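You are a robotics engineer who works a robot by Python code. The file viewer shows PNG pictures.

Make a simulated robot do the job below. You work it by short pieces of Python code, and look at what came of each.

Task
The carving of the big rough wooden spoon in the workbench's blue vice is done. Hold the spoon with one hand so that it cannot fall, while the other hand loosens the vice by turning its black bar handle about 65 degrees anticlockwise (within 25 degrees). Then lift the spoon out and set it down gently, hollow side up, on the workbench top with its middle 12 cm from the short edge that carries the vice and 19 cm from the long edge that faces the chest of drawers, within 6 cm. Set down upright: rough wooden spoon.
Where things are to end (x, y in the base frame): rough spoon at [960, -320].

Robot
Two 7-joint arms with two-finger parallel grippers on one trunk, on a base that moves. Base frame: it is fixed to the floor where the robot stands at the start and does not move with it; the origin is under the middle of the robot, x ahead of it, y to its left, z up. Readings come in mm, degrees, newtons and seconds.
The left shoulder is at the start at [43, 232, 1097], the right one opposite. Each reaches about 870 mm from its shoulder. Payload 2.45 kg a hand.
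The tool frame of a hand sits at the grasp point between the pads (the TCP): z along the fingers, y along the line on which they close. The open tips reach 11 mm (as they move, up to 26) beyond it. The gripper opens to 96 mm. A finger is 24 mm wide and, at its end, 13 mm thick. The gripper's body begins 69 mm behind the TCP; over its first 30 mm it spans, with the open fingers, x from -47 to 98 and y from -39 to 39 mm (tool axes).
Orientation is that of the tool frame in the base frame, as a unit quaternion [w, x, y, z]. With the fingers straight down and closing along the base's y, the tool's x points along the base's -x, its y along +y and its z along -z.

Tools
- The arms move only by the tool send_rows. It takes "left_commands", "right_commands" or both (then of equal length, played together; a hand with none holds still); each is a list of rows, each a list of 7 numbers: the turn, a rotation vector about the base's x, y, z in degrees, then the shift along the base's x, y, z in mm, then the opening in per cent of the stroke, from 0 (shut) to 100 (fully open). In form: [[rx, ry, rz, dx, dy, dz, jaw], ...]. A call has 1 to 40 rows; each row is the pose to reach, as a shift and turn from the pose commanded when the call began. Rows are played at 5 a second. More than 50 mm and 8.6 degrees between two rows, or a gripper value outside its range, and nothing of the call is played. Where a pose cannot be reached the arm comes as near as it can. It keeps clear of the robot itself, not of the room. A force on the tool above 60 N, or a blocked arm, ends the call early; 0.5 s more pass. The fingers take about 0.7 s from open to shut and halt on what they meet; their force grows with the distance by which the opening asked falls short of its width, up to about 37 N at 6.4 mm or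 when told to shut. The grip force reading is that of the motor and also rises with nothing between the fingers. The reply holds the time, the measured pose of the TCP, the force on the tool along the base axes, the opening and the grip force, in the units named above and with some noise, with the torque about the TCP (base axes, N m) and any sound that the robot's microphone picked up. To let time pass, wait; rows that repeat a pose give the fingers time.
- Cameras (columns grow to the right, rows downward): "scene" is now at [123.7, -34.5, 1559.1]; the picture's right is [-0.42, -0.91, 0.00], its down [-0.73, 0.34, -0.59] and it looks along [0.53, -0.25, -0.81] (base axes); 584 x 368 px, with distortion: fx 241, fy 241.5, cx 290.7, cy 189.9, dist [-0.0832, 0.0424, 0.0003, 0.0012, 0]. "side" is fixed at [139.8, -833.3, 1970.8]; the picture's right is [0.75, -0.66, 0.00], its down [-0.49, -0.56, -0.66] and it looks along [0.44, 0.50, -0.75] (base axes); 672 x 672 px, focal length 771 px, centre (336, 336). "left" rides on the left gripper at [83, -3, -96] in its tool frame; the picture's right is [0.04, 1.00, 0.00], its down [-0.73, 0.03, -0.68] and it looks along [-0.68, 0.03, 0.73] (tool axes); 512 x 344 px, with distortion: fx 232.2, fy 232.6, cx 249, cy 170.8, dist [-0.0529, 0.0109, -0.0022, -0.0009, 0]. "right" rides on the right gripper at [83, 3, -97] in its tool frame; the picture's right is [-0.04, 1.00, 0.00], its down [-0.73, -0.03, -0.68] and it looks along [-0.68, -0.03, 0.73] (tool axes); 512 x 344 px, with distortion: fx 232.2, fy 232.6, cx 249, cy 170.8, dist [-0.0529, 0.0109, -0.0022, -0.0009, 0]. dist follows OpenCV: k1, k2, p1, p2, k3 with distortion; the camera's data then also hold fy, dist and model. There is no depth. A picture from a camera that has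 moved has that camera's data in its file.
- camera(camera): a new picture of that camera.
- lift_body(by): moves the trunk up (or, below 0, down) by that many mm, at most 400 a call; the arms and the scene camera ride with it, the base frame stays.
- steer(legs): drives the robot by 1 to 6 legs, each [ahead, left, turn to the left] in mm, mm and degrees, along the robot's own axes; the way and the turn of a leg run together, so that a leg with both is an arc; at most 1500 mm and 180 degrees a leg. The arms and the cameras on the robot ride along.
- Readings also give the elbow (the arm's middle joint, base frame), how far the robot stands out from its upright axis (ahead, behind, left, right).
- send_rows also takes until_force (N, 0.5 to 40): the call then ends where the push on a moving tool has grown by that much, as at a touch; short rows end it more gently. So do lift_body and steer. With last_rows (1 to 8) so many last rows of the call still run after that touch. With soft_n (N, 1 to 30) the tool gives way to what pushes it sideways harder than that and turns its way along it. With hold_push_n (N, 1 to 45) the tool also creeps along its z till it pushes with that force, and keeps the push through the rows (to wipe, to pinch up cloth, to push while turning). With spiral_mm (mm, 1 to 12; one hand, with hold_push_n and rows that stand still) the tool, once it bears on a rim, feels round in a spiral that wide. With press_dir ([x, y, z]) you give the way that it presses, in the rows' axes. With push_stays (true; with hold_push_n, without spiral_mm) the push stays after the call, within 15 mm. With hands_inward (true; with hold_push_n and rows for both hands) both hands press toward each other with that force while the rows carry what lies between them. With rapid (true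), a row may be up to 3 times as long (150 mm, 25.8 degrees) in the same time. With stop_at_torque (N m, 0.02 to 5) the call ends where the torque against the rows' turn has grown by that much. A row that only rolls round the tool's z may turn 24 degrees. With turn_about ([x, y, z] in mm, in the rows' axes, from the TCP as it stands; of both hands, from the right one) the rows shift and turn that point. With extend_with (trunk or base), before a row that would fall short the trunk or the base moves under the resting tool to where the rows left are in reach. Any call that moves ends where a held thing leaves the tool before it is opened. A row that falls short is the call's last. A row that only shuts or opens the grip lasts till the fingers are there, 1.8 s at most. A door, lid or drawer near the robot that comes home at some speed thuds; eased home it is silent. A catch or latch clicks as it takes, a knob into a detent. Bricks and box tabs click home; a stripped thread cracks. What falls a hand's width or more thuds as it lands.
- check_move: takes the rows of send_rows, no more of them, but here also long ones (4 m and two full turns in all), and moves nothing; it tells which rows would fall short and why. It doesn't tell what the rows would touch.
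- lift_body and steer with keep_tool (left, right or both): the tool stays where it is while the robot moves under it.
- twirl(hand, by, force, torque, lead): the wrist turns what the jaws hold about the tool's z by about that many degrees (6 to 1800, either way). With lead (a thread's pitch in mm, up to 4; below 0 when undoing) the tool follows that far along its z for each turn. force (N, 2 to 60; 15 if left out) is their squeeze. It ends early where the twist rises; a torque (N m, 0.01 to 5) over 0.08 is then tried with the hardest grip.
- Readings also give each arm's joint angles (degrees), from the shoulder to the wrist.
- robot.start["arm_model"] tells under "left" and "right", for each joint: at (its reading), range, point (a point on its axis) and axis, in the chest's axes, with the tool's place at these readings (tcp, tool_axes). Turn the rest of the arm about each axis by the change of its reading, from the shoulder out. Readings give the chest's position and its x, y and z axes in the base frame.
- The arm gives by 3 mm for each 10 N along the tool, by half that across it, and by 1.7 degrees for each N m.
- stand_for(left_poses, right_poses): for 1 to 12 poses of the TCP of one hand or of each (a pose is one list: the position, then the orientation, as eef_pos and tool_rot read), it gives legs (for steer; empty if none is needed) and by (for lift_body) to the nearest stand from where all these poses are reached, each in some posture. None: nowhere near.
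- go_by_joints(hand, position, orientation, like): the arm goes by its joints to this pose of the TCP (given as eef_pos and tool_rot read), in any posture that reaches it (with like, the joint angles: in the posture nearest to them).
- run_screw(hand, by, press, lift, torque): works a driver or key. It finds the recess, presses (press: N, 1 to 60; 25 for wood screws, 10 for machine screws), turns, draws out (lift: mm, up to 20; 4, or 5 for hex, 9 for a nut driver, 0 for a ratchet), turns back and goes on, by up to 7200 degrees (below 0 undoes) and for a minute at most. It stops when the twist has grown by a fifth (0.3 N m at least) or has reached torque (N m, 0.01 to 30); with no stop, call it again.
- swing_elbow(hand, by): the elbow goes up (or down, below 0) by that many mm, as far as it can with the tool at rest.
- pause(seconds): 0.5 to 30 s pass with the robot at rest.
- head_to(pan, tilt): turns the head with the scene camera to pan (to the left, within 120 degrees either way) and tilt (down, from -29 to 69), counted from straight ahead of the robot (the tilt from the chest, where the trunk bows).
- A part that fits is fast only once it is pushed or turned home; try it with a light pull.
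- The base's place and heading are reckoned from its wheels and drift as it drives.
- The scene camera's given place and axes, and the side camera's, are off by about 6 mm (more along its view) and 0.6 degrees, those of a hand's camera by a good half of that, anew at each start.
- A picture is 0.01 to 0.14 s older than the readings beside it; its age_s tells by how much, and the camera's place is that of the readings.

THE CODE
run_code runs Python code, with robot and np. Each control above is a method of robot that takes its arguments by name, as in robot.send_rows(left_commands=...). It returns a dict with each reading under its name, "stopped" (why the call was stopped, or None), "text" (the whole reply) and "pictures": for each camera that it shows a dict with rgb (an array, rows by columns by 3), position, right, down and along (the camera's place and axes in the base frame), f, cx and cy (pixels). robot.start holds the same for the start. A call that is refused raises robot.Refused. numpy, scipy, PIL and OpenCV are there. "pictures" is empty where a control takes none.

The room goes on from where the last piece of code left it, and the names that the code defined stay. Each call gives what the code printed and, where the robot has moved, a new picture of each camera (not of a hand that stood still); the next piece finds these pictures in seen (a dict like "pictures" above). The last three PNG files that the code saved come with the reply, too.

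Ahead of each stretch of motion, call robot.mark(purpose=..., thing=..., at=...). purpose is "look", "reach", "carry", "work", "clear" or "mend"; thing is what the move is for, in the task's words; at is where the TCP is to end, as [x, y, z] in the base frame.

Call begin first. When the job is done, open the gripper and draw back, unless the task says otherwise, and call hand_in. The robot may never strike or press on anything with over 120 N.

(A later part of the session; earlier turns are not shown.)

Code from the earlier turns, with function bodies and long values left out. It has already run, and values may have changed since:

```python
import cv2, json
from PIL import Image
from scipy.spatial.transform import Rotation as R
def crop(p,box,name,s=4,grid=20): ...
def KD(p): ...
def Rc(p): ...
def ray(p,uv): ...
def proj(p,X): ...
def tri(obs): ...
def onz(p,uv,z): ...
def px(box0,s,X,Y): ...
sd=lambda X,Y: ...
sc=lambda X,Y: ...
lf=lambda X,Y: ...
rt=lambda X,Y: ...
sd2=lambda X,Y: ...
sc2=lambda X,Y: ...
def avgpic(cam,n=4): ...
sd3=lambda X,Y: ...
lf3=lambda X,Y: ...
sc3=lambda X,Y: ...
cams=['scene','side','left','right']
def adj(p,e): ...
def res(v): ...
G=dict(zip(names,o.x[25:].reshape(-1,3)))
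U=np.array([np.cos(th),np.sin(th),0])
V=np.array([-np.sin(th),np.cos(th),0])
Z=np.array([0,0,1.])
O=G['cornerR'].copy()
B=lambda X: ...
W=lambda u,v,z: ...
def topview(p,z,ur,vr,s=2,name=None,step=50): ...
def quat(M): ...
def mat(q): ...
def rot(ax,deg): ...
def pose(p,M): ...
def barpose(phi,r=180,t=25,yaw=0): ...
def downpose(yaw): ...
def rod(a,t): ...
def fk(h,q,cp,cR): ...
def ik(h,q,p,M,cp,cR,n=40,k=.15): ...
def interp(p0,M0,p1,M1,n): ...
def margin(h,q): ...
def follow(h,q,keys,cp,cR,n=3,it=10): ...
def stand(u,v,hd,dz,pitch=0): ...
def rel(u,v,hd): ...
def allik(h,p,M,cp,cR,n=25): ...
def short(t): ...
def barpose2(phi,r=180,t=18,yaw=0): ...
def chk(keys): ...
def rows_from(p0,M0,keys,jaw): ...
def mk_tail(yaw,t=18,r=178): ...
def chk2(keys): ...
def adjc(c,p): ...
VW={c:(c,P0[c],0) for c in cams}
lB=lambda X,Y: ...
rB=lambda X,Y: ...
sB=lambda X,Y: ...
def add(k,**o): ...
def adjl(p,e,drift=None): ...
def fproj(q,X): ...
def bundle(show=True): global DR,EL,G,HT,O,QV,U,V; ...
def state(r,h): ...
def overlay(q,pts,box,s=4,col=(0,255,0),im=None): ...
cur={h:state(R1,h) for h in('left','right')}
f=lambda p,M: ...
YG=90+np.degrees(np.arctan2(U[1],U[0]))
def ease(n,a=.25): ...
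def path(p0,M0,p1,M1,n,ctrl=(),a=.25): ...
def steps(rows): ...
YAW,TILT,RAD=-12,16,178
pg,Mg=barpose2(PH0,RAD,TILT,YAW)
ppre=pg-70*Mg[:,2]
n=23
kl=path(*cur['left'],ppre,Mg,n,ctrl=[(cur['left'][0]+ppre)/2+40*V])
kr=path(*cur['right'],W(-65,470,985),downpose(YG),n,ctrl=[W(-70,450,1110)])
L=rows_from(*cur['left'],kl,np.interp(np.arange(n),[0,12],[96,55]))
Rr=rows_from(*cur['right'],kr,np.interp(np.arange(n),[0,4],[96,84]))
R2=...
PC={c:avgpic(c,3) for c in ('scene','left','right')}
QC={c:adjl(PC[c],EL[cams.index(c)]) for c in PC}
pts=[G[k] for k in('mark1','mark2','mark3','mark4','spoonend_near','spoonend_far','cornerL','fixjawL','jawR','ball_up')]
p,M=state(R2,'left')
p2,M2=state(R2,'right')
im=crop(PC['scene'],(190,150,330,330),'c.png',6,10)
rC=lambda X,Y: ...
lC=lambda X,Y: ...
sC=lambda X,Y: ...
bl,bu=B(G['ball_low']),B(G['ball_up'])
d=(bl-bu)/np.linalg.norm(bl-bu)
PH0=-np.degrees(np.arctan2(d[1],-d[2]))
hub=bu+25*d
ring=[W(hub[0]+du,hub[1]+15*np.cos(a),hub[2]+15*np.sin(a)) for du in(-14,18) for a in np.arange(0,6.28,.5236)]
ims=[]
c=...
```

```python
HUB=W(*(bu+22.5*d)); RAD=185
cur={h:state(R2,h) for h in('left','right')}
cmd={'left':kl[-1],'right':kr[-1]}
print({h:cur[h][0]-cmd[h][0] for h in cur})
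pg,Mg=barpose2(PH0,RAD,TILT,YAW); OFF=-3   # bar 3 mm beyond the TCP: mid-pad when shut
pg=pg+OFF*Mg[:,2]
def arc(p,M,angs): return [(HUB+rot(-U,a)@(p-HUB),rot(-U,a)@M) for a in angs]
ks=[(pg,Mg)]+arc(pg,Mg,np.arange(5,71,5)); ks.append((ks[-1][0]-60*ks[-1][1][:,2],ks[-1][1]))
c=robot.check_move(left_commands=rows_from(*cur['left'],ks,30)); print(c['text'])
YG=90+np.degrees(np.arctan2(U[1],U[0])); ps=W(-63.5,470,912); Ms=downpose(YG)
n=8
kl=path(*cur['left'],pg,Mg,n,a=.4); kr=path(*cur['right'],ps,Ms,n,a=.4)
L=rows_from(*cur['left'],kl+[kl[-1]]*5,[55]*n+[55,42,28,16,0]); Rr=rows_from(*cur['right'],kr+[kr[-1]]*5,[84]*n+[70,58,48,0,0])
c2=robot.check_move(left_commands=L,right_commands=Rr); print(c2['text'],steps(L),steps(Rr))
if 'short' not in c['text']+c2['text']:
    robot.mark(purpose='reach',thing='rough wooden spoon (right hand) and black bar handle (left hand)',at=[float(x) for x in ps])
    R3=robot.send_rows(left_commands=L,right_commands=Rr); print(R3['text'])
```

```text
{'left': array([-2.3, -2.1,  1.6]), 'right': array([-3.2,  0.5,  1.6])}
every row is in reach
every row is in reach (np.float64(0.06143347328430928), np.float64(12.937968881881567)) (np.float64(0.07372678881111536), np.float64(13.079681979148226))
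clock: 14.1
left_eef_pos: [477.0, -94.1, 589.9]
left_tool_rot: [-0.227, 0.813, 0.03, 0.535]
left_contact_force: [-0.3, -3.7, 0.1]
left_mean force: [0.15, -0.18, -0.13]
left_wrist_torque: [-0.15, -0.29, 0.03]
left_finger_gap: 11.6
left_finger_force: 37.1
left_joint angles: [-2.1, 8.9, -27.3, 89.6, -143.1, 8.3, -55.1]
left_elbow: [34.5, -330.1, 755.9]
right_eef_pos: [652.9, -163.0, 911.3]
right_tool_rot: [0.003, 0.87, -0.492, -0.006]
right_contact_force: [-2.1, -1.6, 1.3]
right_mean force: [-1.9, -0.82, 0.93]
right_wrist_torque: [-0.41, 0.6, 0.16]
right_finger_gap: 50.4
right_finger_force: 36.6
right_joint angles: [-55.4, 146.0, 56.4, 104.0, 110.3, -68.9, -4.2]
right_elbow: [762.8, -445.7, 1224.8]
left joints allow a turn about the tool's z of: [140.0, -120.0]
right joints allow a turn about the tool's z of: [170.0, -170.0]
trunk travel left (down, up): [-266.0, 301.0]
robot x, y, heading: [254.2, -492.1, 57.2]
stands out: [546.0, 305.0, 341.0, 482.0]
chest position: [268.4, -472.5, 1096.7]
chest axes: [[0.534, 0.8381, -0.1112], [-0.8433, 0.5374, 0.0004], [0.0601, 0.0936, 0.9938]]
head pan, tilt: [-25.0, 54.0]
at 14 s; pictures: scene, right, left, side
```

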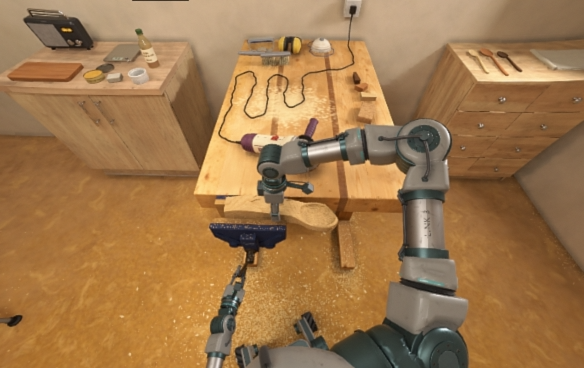

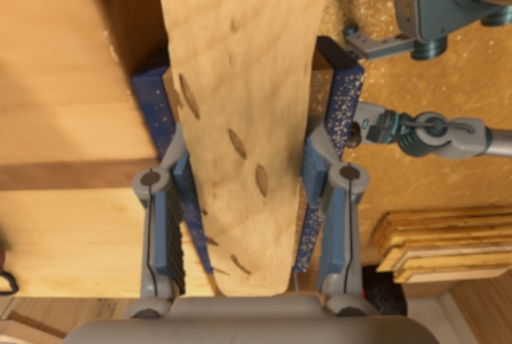

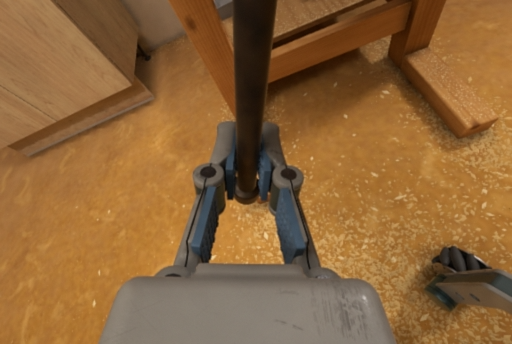

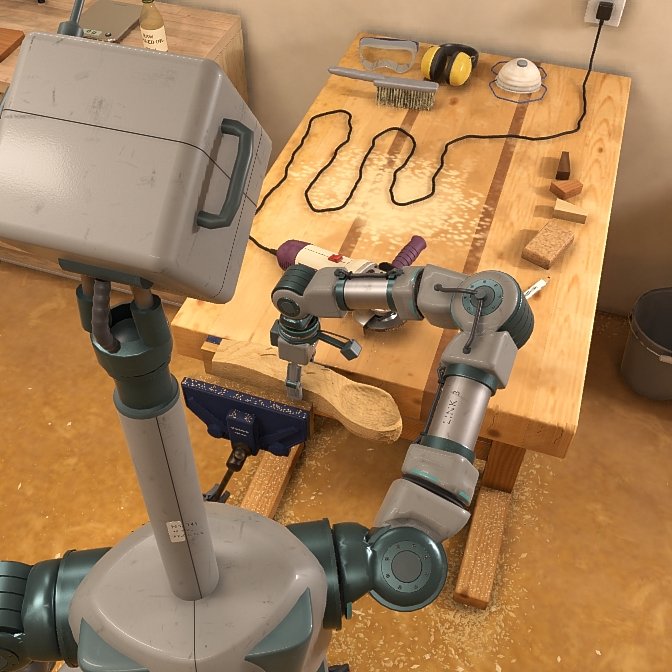

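```python
cur={h:state(R3,h) for h in('left','right')}
dl=np.array([.7,1,1,1.1,1.3,1.6,2,2.6,3.3,4,4.6,5,5,5,5,5,5,4.6,3.6,2.5,1.1]); angs=np.cumsum(dl); print(angs[-1])
ks=arc(*cur['left'],angs); L=rows_from(*cur['left'],ks,0)
c=robot.check_move(left_commands=L); print(c['text'],steps(L),B(ks[-1][0]))
if 'short' not in c['text']:
    robot.mark(purpose='work',thing="vice's black bar handle",at=[float(x) for x in ks[-1][0]])
    R4=robot.send_rows(left_commands=L); print(R4['text']); print(ks[-1][0])
```

```text
65.0
every row is in reach (np.float64(5.00000000000001), np.float64(16.25735863114191)) [-179.2  423.   633.7]
clock: 18.7
left_eef_pos: [574.8, -258.6, 635.2]
left_tool_rot: [0.196, 0.64, 0.343, 0.659]
left_contact_force: [-5.5, 1.3, -3.5]
left_wrist_torque: [-0.57, -0.16, -0.1]
left_finger_gap: 12.4
left_finger_force: 37.4
left_joint angles: [10.8, 10.7, -64.8, 83.4, -113.5, -20.1, -10.5]
left_elbow: [72.2, -279.9, 756.5]
right_eef_pos: [652.7, -162.2, 910.1]
right_tool_rot: [0.004, 0.87, -0.493, -0.006]
right_contact_force: [-4.1, -2.6, 0.3]
right_wrist_torque: [0.01, 0.06, -0.06]
right_finger_gap: 50.4
right_finger_force: 36.6
right_joint angles: [-55.6, 146.0, 56.3, 104.1, 110.2, -68.6, -4.1]
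right_elbow: [766.9, -445.0, 1221.3]
left joints allow a turn about the tool's z of: [190.0, -190.0]
trunk travel left (down, up): [-266.0, 301.0]
robot x, y, heading: [254.1, -492.1, 57.2]
stands out: [547.0, 305.0, 344.0, 482.0]
chest position: [269.1, -471.2, 1098.7]
chest axes: [[0.534, 0.8381, -0.112], [-0.8434, 0.5374, 0.0], [0.0602, 0.0944, 0.9937]]
head pan, tilt: [-25.0, 54.0]
[ 577.2 -261.9  633.7]
at 19 s; pictures: scene, left, side
```

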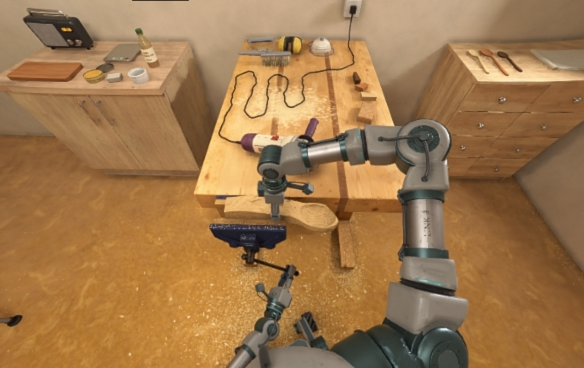

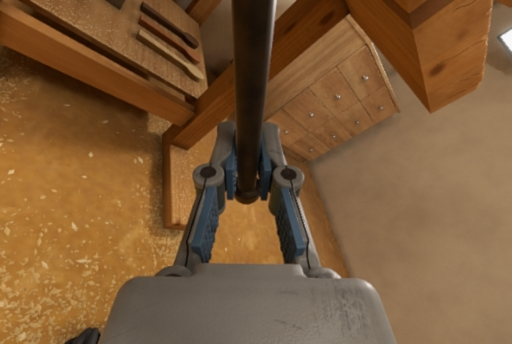

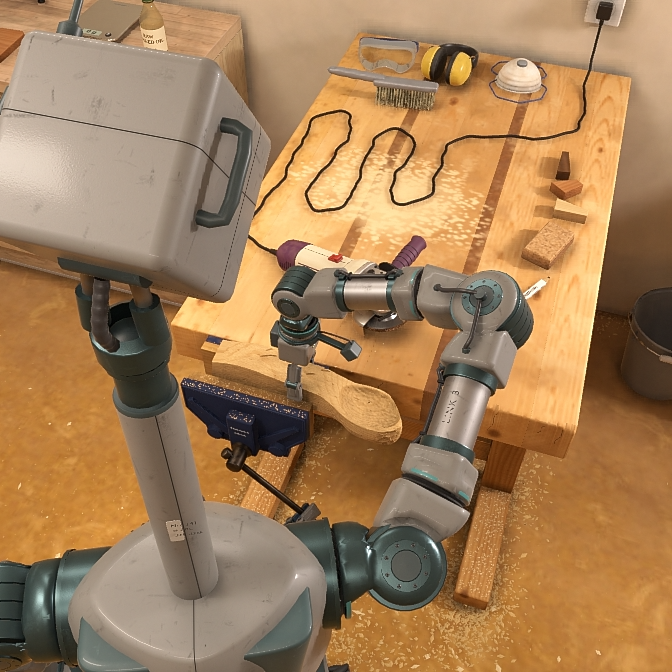

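```python
cur={h:state(R4,h) for h in('left','right')}
p,M=cur['left']
dz=np.cumsum([2,3,4,5,6,7,8,10,12,12,10,7,3]); n=len(dz)
kl=[(p,M)]*2+path(p,M,W(-268,505,625),rot(-U,-20)@M,n-2,ctrl=[p-85*M[:,2]],a=.35)
L=rows_from(p,M,kl,[30,50]+[60]*(n-2))
Rr=[[0,0,0,*[float(x) for x in -.7*U+z*Z],0] for z in dz]
c=robot.check_move(left_commands=L,right_commands=Rr); print(c['text'],steps(L),dz[-1])
barpt=p+3*M[:,2]
print([ (k[1].T@(barpt-k[0])).round().tolist() for k in kl])
if 'short' not in c['text']:
    robot.mark(purpose='carry',thing='rough wooden spoon',at=[float(x) for x in cur['right'][0]+dz[-1]*Z])
    R5=robot.send_rows(left_commands=L,right_commands=Rr); print(R5['text'])
```

```text
every row is in reach (np.float64(2.4277618351694112), np.float64(15.147019370592933)) 89
[[0.0, -0.0, 3.0], [0.0, -0.0, 3.0], [0.0, 0.0, 6.0], [0.0, 0.0, 15.0], [-0.0, 2.0, 28.0], [-0.0, 4.0, 42.0], [0.0, 8.0, 57.0], [0.0, 15.0, 71.0], [1.0, 23.0, 84.0], [2.0, 34.0, 95.0], [3.0, 45.0, 102.0], [4.0, 53.0, 106.0], [4.0, 56.0, 107.0]]
clock: 22.8
left_eef_pos: [459.9, -238.0, 626.0]
left_tool_rot: [0.06, 0.723, 0.249, 0.641]
left_contact_force: [0.1, -0.6, -0.1]
left_wrist_torque: [0.02, 0.0, -0.03]
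left_finger_gap: 57.6
left_finger_force: 0.1
left_joint angles: [-4.9, 22.9, -51.5, 99.8, -113.5, -10.7, -35.1]
left_elbow: [-35.0, -310.5, 775.0]
right_eef_pos: [652.5, -163.0, 1001.1]
right_tool_rot: [0.001, 0.87, -0.492, -0.006]
right_contact_force: [-0.1, 0.2, -7.2]
right_wrist_torque: [0.1, -0.01, 0.01]
right_finger_gap: 50.4
right_finger_force: 36.8
right_joint angles: [-47.4, 145.8, 60.0, 101.2, 118.2, -77.5, -7.5]
right_elbow: [752.0, -464.0, 1259.1]
left joints allow a turn about the tool's z of: [180.0, -210.0]
right joints allow a turn about the tool's z of: [180.0, -170.0]
trunk travel left (down, up): [-266.0, 301.0]
robot x, y, heading: [254.2, -492.1, 57.2]
stands out: [546.0, 305.0, 420.0, 483.0]
chest position: [270.3, -471.4, 1097.8]
chest axes: [[0.5339, 0.8381, -0.112], [-0.8433, 0.5374, 0.0008], [0.0609, 0.094, 0.9937]]
head pan, tilt: [-25.0, 54.0]
at 23 s; pictures: scene, right, left, side
```

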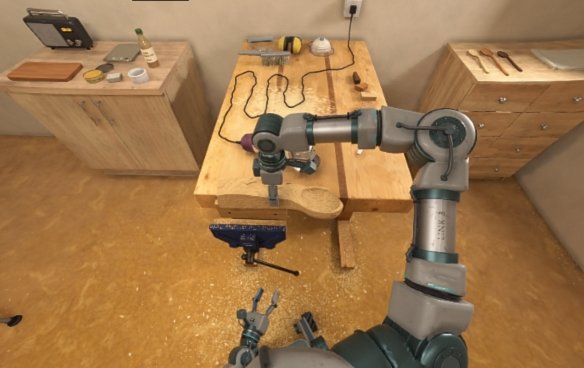

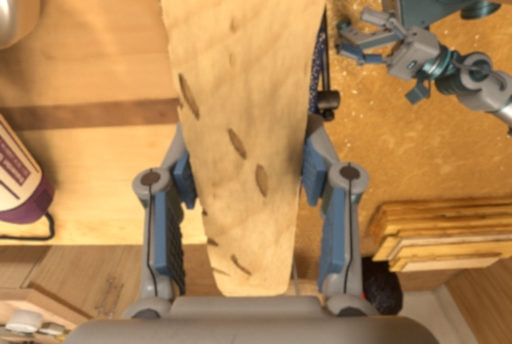

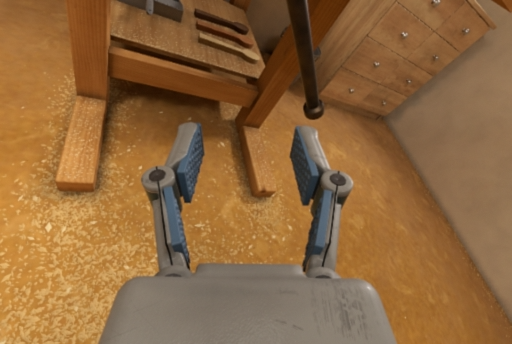

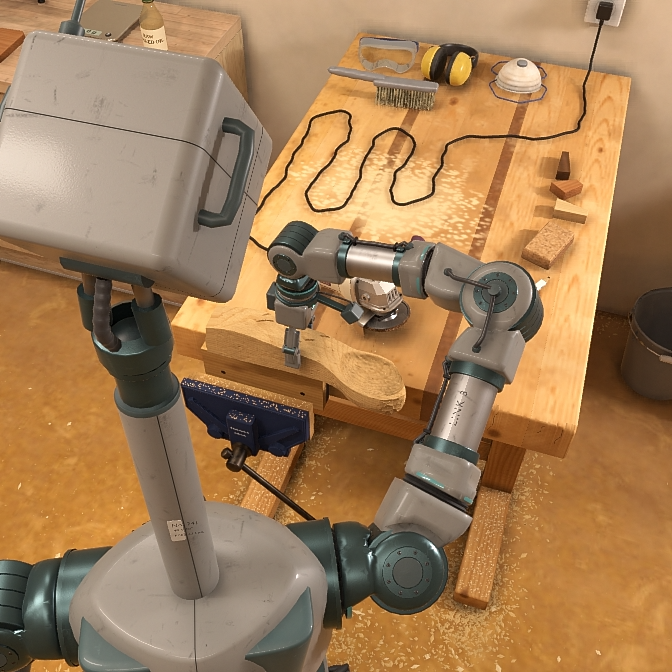

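```python
PD={c:avgpic(c,3) for c in ('scene','side')}
QD={'scene':adjl(PD['scene'],EL[0]),'side':adjl(PD['side'],EL[1],DR)}
def frontview(p,u,vr,zr,s=2.6,step=20):
    zs=np.arange(zr[1],zr[0],-1/s); vs=np.arange(vr[1],vr[0],-1/s); zz,vv=np.meshgrid(zs,vs,indexing='ij')
    X=O+u*U+vv[...,None]*V+zz[...,None]*Z
    m=proj(p,X.reshape(-1,3)).reshape(*zz.shape,2).astype(np.float32); im=cv2.remap(p['rgb'],m[...,0],m[...,1],cv2.INTER_CUBIC)
    for z in range(zr[0],zr[1],step):
        y=int((zr[1]-z)*s); cv2.putText(im,str(z),(2,y+4),0,.4,(255,255,255),1)
        for v in range(vr[0],vr[1],step):
            x=int((vr[1]-v)*s); cv2.drawMarker(im,(x,y),(0,255,255),0,4,1); cv2.putText(im,str(v),(x-10,12),0,.4,(255,255,255),1)
    return im
Image.fromarray(np.vstack([frontview(QD[c],-89,(240,660),(880,1100)) for c in QD])).save('a.png')
crop(PD['side'],(190,285,420,430),'b.png',5,10)
crop(PD['scene'],(200,170,360,290),'c.png',7,10)
print(B(np.array(R5['right_eef_pos'])))
tg=rot(Z,DR[2])@(np.array([960,-320,880.])-[254.5,-492.3,0])+[254.5,-492.3,0]+[DR[0],DR[1],0]; print(tg,B(tg))
```

```text
[ -63.8  469.3 1001.1]
[ 964.7 -317.9  880. ] [124.8 176.3 880. ]
at 23 s; pictures: a.png, b.png, c.png
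```

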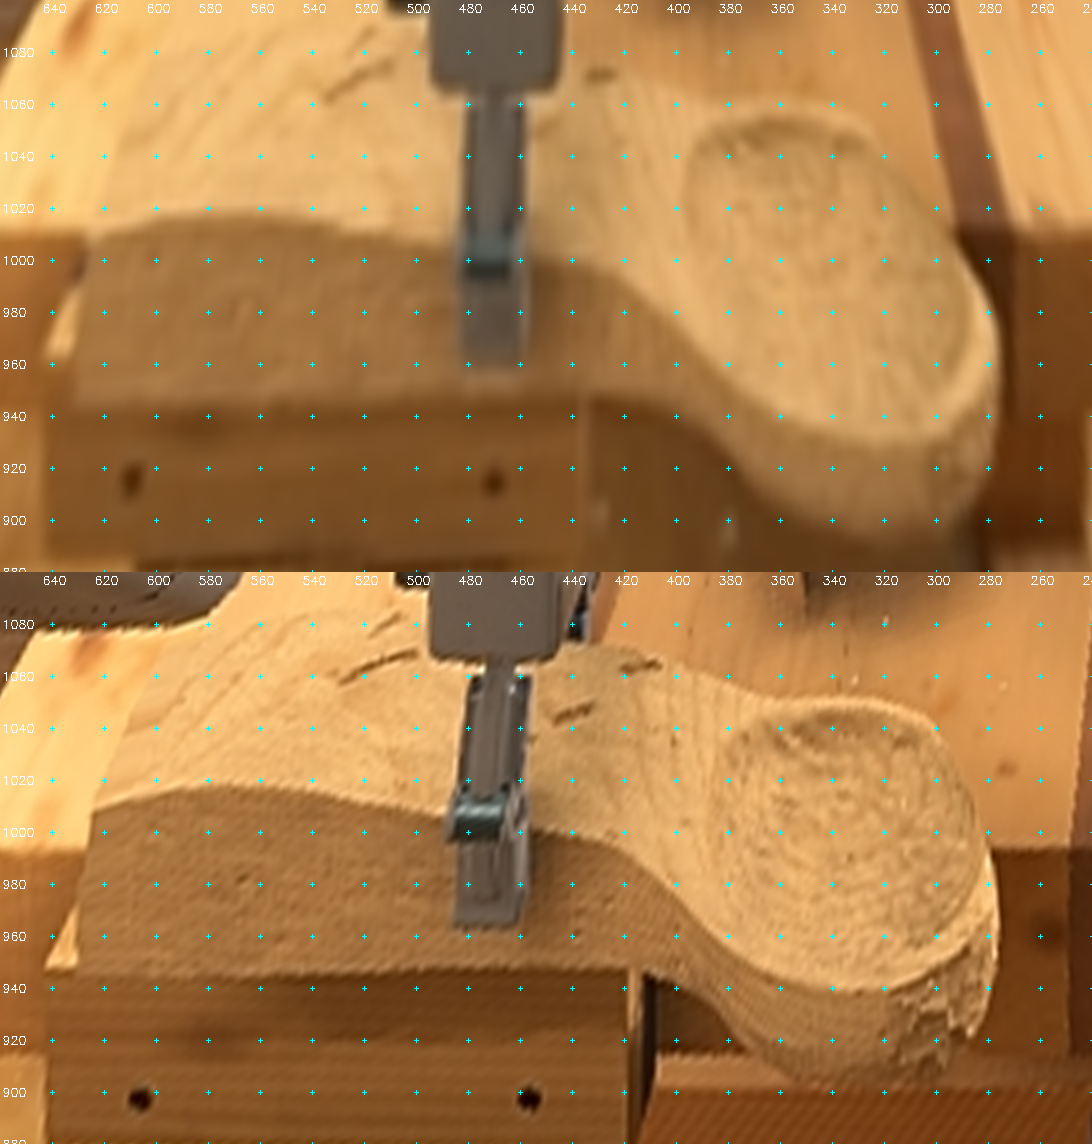

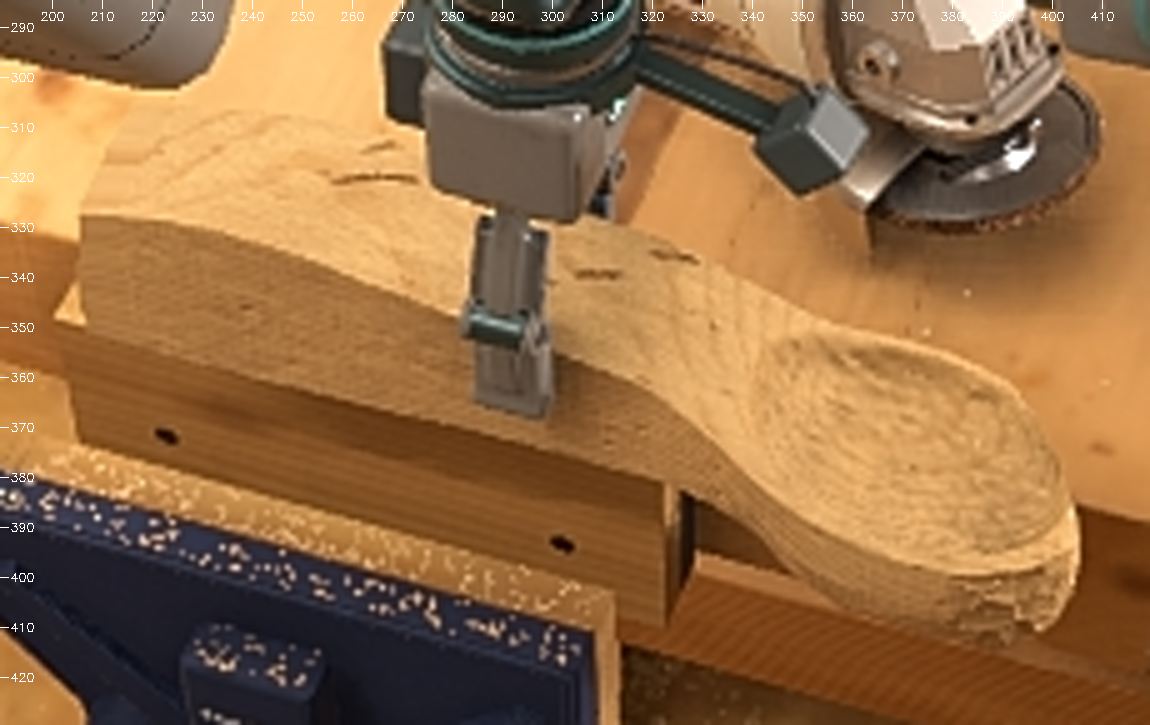

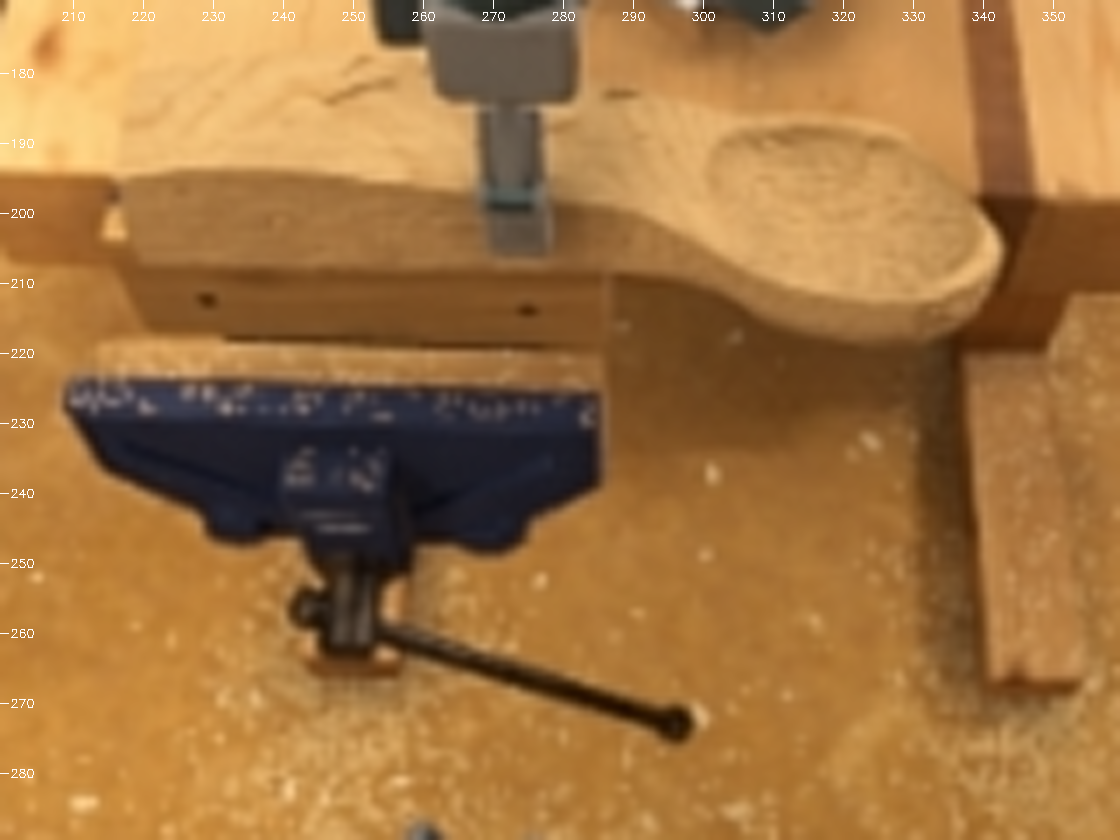

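```python
outl=np.array([(25,160),(25,-40),(30,-80),(40,-115),(35,-150),(0,-180),(-25,-194),(-45,-175),(-54,-140),(-45,-100),(-26,-45),(-25,160)],float)
AL=30; TP=np.array([113,191.])
R2d=rot(Z,AL)[:2,:2]; ol=outl@R2d.T+TP; print('middle',R2d@[-6,-18]+TP)
ims=[]
for w,z in(('rightB',900),('sceneB',900),('side',HT+5),('leftB',900)):
    im=topview(QV[w],z,(-30,280),(-20,460),1.3)
    cv2.polylines(im,[np.int32(np.c_[(460-ol[:,1])*1.3,(280-ol[:,0])*1.3])],True,(0,120,0),1); ims.append(im)
Image.fromarray(np.vstack([np.hstack(ims[:2]),np.hstack(ims[2:])])).save('a.png')
cur={h:state(R5,h) for h in('left','right')}
p,M=cur['right']; Mp=rot(Z,AL)@M; pp=W(*TP,HT+55+24)
kr=path(p,M,pp,Mp,14,ctrl=[W(-10,320,1015),W(105,195,1025)],a=.35)
Rr=rows_from(p,M,kr,0); print(steps(Rr),robot.check_move(right_commands=Rr+rows_from(p,M,[(pp-35*Z,Mp),(pp+110*Z,Mp)],0))['text'])
print([B(k[0]).round().tolist() for k in kr])
```

```text
middle [116.8 172.4]
(np.float64(2.866289642122206), np.float64(33.69732344361658)) every row is in reach
[[-62.0, 464.0, 1002.0], [-56.0, 450.0, 1003.0], [-47.0, 428.0, 1005.0], [-34.0, 400.0, 1007.0], [-19.0, 371.0, 1009.0], [-2.0, 341.0, 1011.0], [16.0, 313.0, 1011.0], [35.0, 285.0, 1011.0], [55.0, 258.0, 1008.0], [75.0, 232.0, 1002.0], [94.0, 210.0, 992.0], [107.0, 196.0, 978.0], [112.0, 192.0, 964.0], [113.0, 191.0, 959.0]]
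at 23 s; pictures: scene, side, a.png
```

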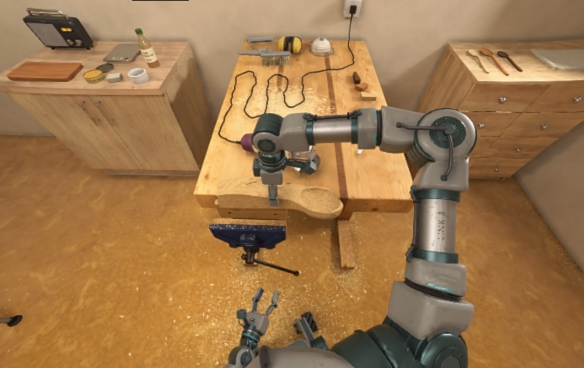

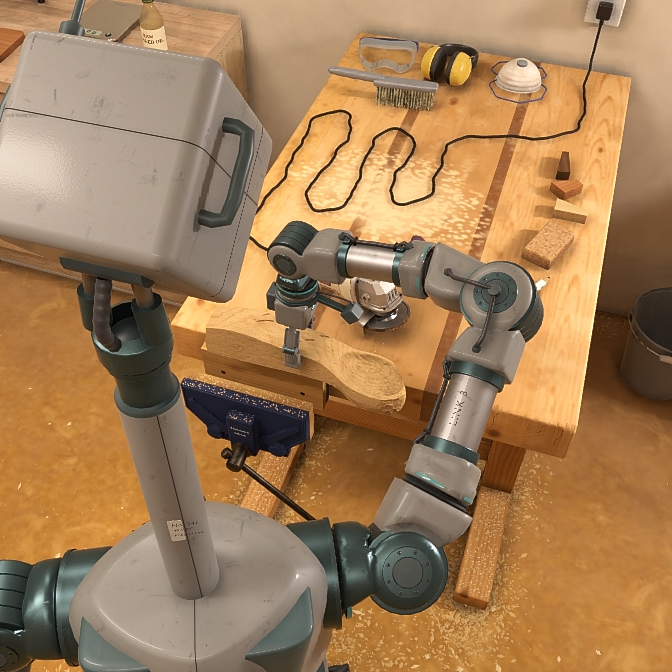

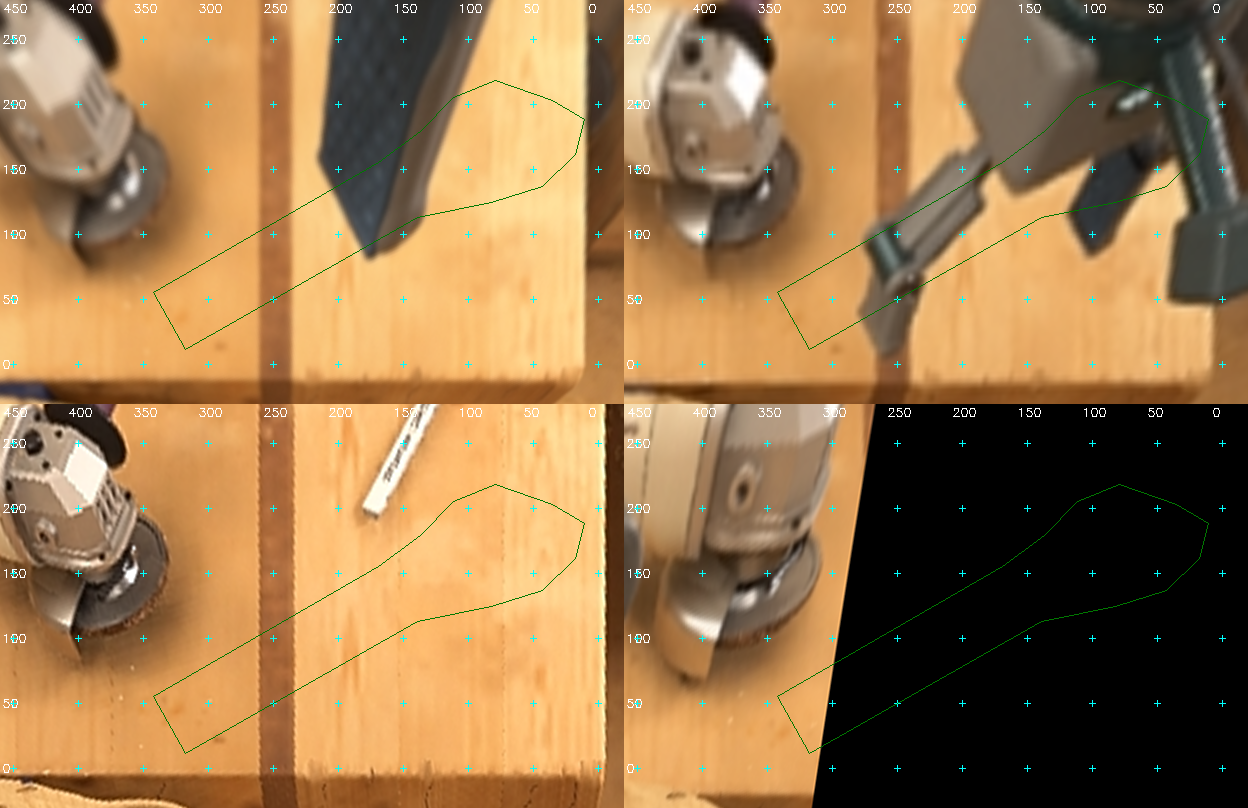

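```python
TP=np.array([113,199.]); pp=W(*TP,HT+55+22)
kr=path(p,M,pp,Mp,14,ctrl=[W(-10,325,1015),W(105,203,1025)],a=.35)
robot.mark(purpose='carry',thing='rough wooden spoon',at=[float(x) for x in W(*TP,HT+55)])
R6=robot.send_rows(right_commands=rows_from(p,M,kr,0))
print(R6['stopped'],B(np.array(R6['right_eef_pos'])),R6['right_contact_force'],R6['right_wrist_torque'],R6['right_finger_gap'])
if R6['stopped'] is None and R6['right_contact_force'][2]<-5 and R6['right_finger_gap']>45:
    dz=np.cumsum([4,4,3]+[2]*11)
    R7=robot.send_rows(right_commands=[[0,0,0,0,0,-float(z),0] for z in dz],until_force=3.5); print(R7['text'],B(np.array(R7['right_eef_pos'])))
```

```text
None [113.6 198.7 956.9] [-1.8, -0.4, -4.9] [-0.15, -0.22, -0.09] 50.4
at 26 s; pictures: scene, right, side
```

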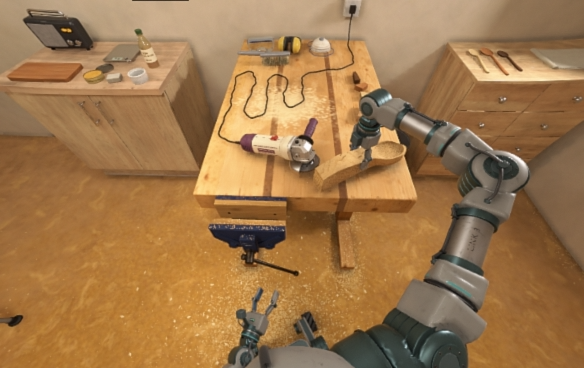

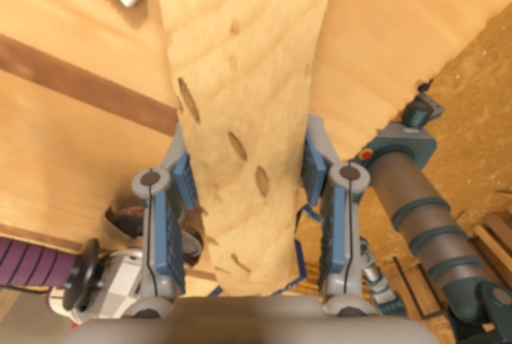

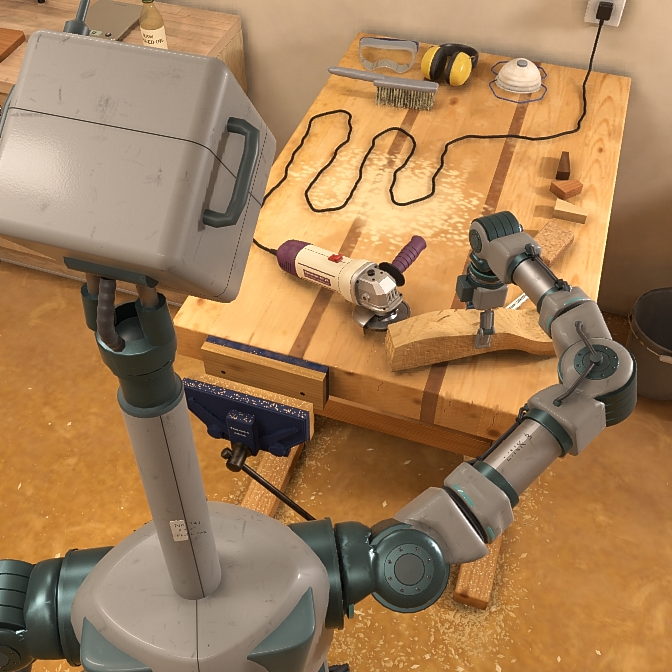

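```python
R7=robot.pause(seconds=0.5); print({k:v for k,v in R7.items() if k.startswith('right') or 'sound' in k}); print([k for k in R6 if 'sound' in k or 'heard' in k])
PE={c:avgpic(c,3) for c in ('scene','side','right')}
QE={'scene':adjl(PE['scene'],EL[0]),'side':adjl(PE['side'],EL[1],DR)}
crop(PE['side'],(370,270,590,400),'a.png',5,10); crop(PE['scene'],(295,120,425,210),'b.png',8,10)
U2=rot(Z,AL)@U;V2=rot(Z,AL)@V; pt=np.array(R7['right_eef_pos'])
def fv2(p,du,s=2.6,vr=(-220,200),zr=(820,1020),step=20):
    zs=np.arange(zr[1],zr[0],-1/s); vs=np.arange(vr[1],vr[0],-1/s); zz,vv=np.meshgrid(zs,vs,indexing='ij')
    X=pt*[1,1,0]+du*U2+vv[...,None]*V2+zz[...,None]*Z
    m=proj(p,X.reshape(-1,3)).reshape(*zz.shape,2).astype(np.float32); im=cv2.remap(p['rgb'],m[...,0],m[...,1],cv2.INTER_CUBIC)
    for z in range(zr[0],zr[1],step):
        y=int((zr[1]-z)*s); cv2.putText(im,str(z),(2,y+4),0,.4,(255,255,255),1)
        for v in range(vr[0],vr[1],step):
            x=int((vr[1]-v)*s); cv2.drawMarker(im,(x,y),(0,255,255),0,4,1); cv2.putText(im,str(v),(x-10,12),0,.4,(255,255,255),1)
    return im
Image.fromarray(np.vstack([fv2(QE[c],-25.5) for c in QE])).save('c.png')
```

```text
{'right_eef_pos': [943.6, -304.5, 957.0], 'right_tool_rot': [0.005, 0.968, -0.251, 0.002], 'right_contact_force': [-0.3, -0.4, -4.6], 'right_mean force': [-0.09, -0.41, -5.2], 'right_wrist_torque': [-0.14, -0.2, -0.03], 'right_finger_gap': 50.4, 'right_finger_force': 36.7, 'right_joint angles': [-51.4, 119.4, 53.5, 79.5, 106.0, -86.0, -80.1], 'right_elbow': [807.9, -594.6, 1183.0]}
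[]
at 27 s; pictures: scene, side, a.png, b.png, c.png
```

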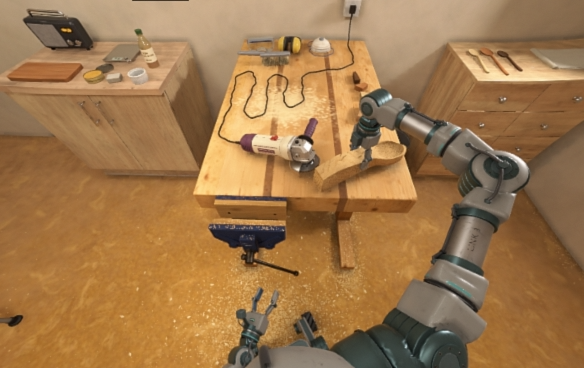

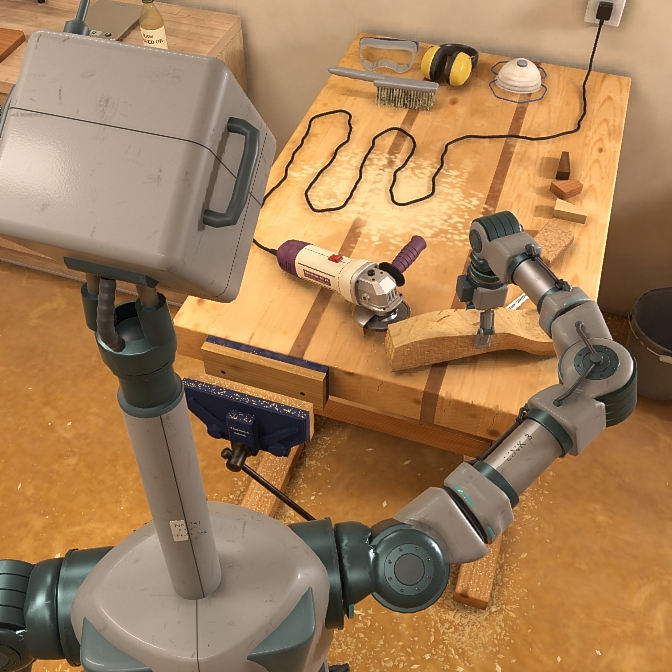

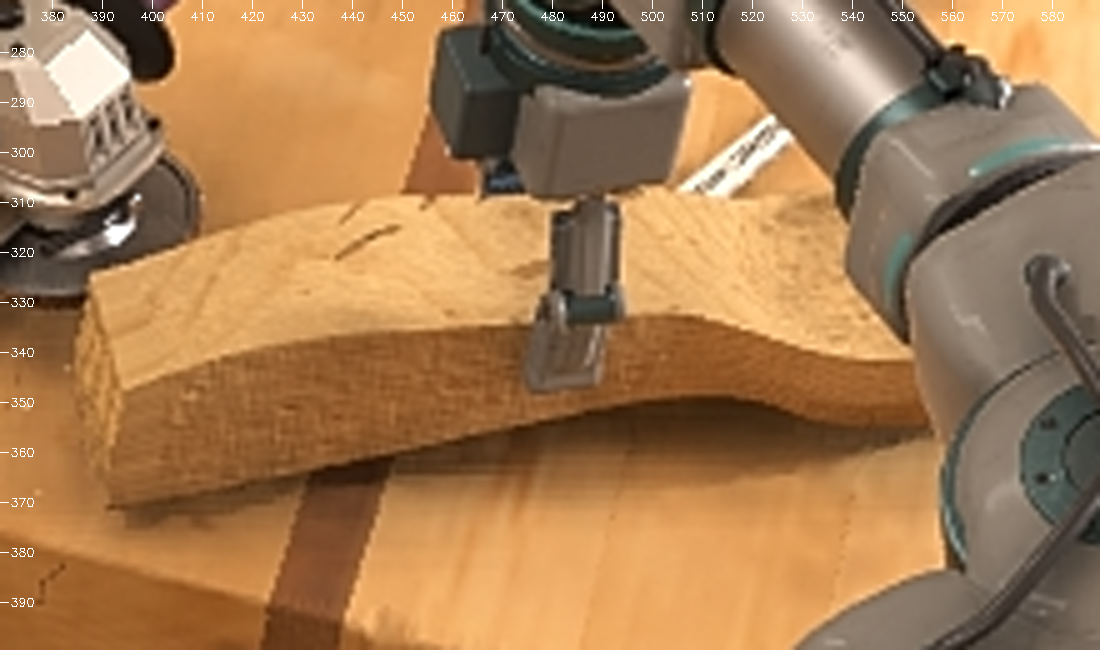

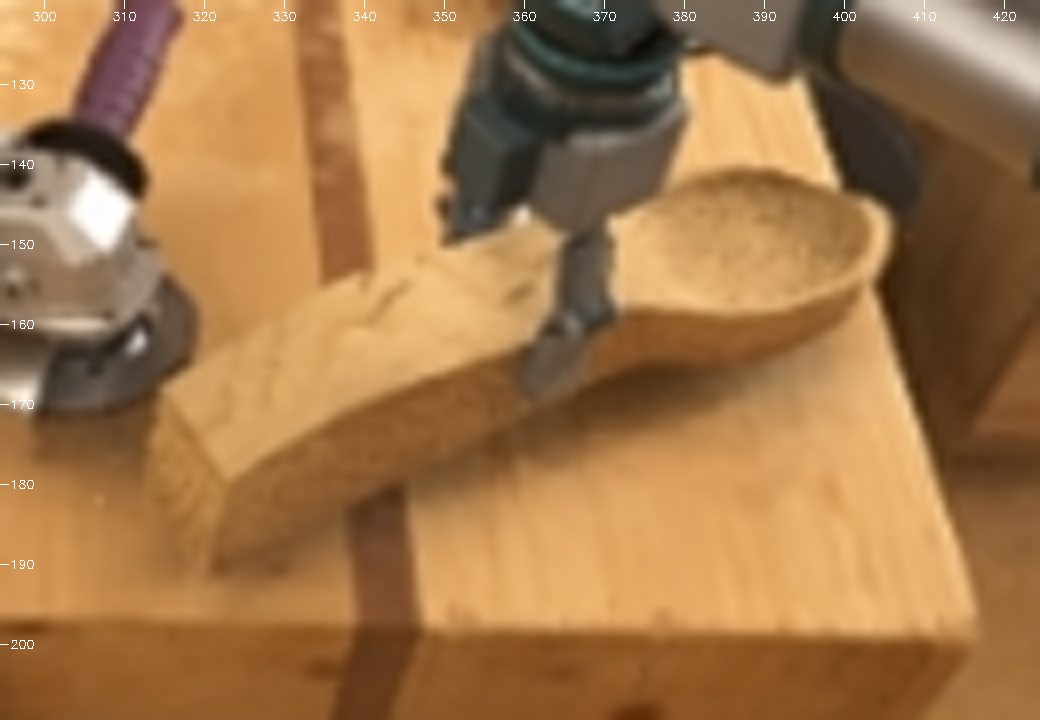

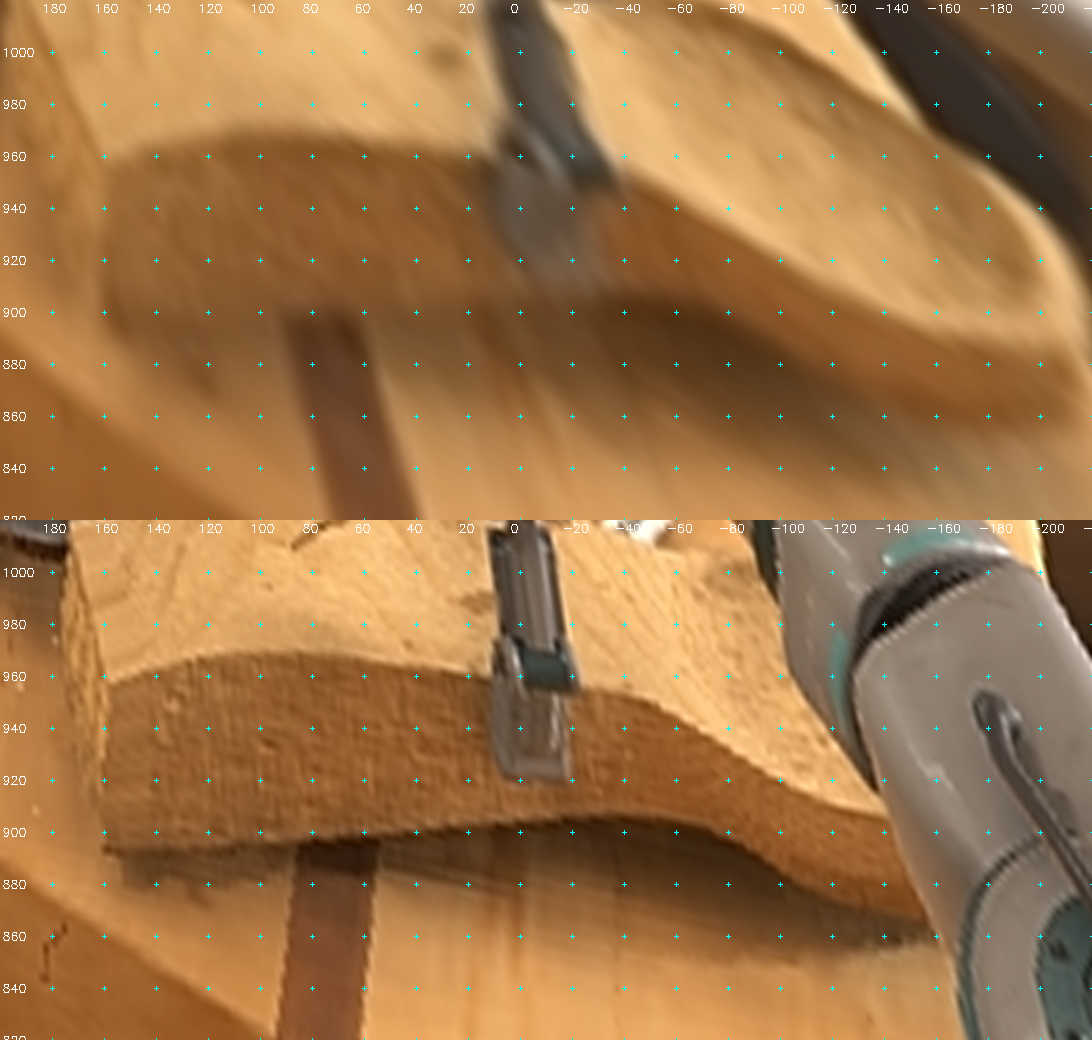

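```python
p,M=state(R7,'right'); piv=p*[1,1,0]-145*V2+HT*Z
ks=[(piv+rot(-U2,a)@(p-piv),rot(-U2,a)@M) for a in np.arange(.45,4.6,.45)]
robot.mark(purpose='carry',thing='rough wooden spoon',at=[float(x) for x in ks[5][0]])
R8=robot.send_rows(right_commands=rows_from(p,M,ks,0),until_force=4); print(R8['text'],B(np.array(R8['right_eef_pos'])))
pt=np.array(R8['right_eef_pos'])
q=adjl(avgpic('side',2),EL[1],DR); Image.fromarray(fv2(q,-25.5)).save('a.png')
```

```text
clock: 28.3
left_eef_pos: [460.2, -237.7, 626.5]
left_tool_rot: [0.06, 0.724, 0.249, 0.641]
left_contact_force: [0.5, 0.2, 0.3]
left_wrist_torque: [0.04, 0.0, 0.02]
left_finger_gap: 57.6
left_finger_force: 0.0
left_joint angles: [-4.7, 23.2, -51.7, 99.8, -113.5, -11.0, -34.7]
left_elbow: [-38.4, -310.5, 776.1]
right_eef_pos: [941.7, -303.4, 951.6]
right_tool_rot: [0.007, 0.968, -0.249, 0.016]
right_contact_force: [-0.2, -0.8, -4.4]
right_wrist_torque: [-0.06, -0.04, -0.04]
right_finger_gap: 50.4
right_finger_force: 37.0
right_joint angles: [-51.5, 119.6, 52.8, 80.8, 104.6, -85.0, -79.0]
right_elbow: [808.4, -592.7, 1185.3]
right joints allow a turn about the tool's z of: [270.0, -90.0]
trunk travel left (down, up): [-266.0, 301.0]
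robot x, y, heading: [254.2, -492.1, 57.2]
stands out: [577.0, 306.0, 420.0, 595.0]
chest position: [271.8, -473.6, 1097.9]
chest axes: [[0.5338, 0.8383, -0.1111], [-0.8433, 0.5374, 0.0028], [0.0621, 0.0921, 0.9938]]
head pan, tilt: [-25.0, 54.0]
stopped in row 6 (right hand): the force on the tool changed by as much as was asked; the commanded pose now lies on the row's line, as far along as the tool got [112.5 200.5 951.6]
at 28 s; pictures: scene, right, side, a.png
```

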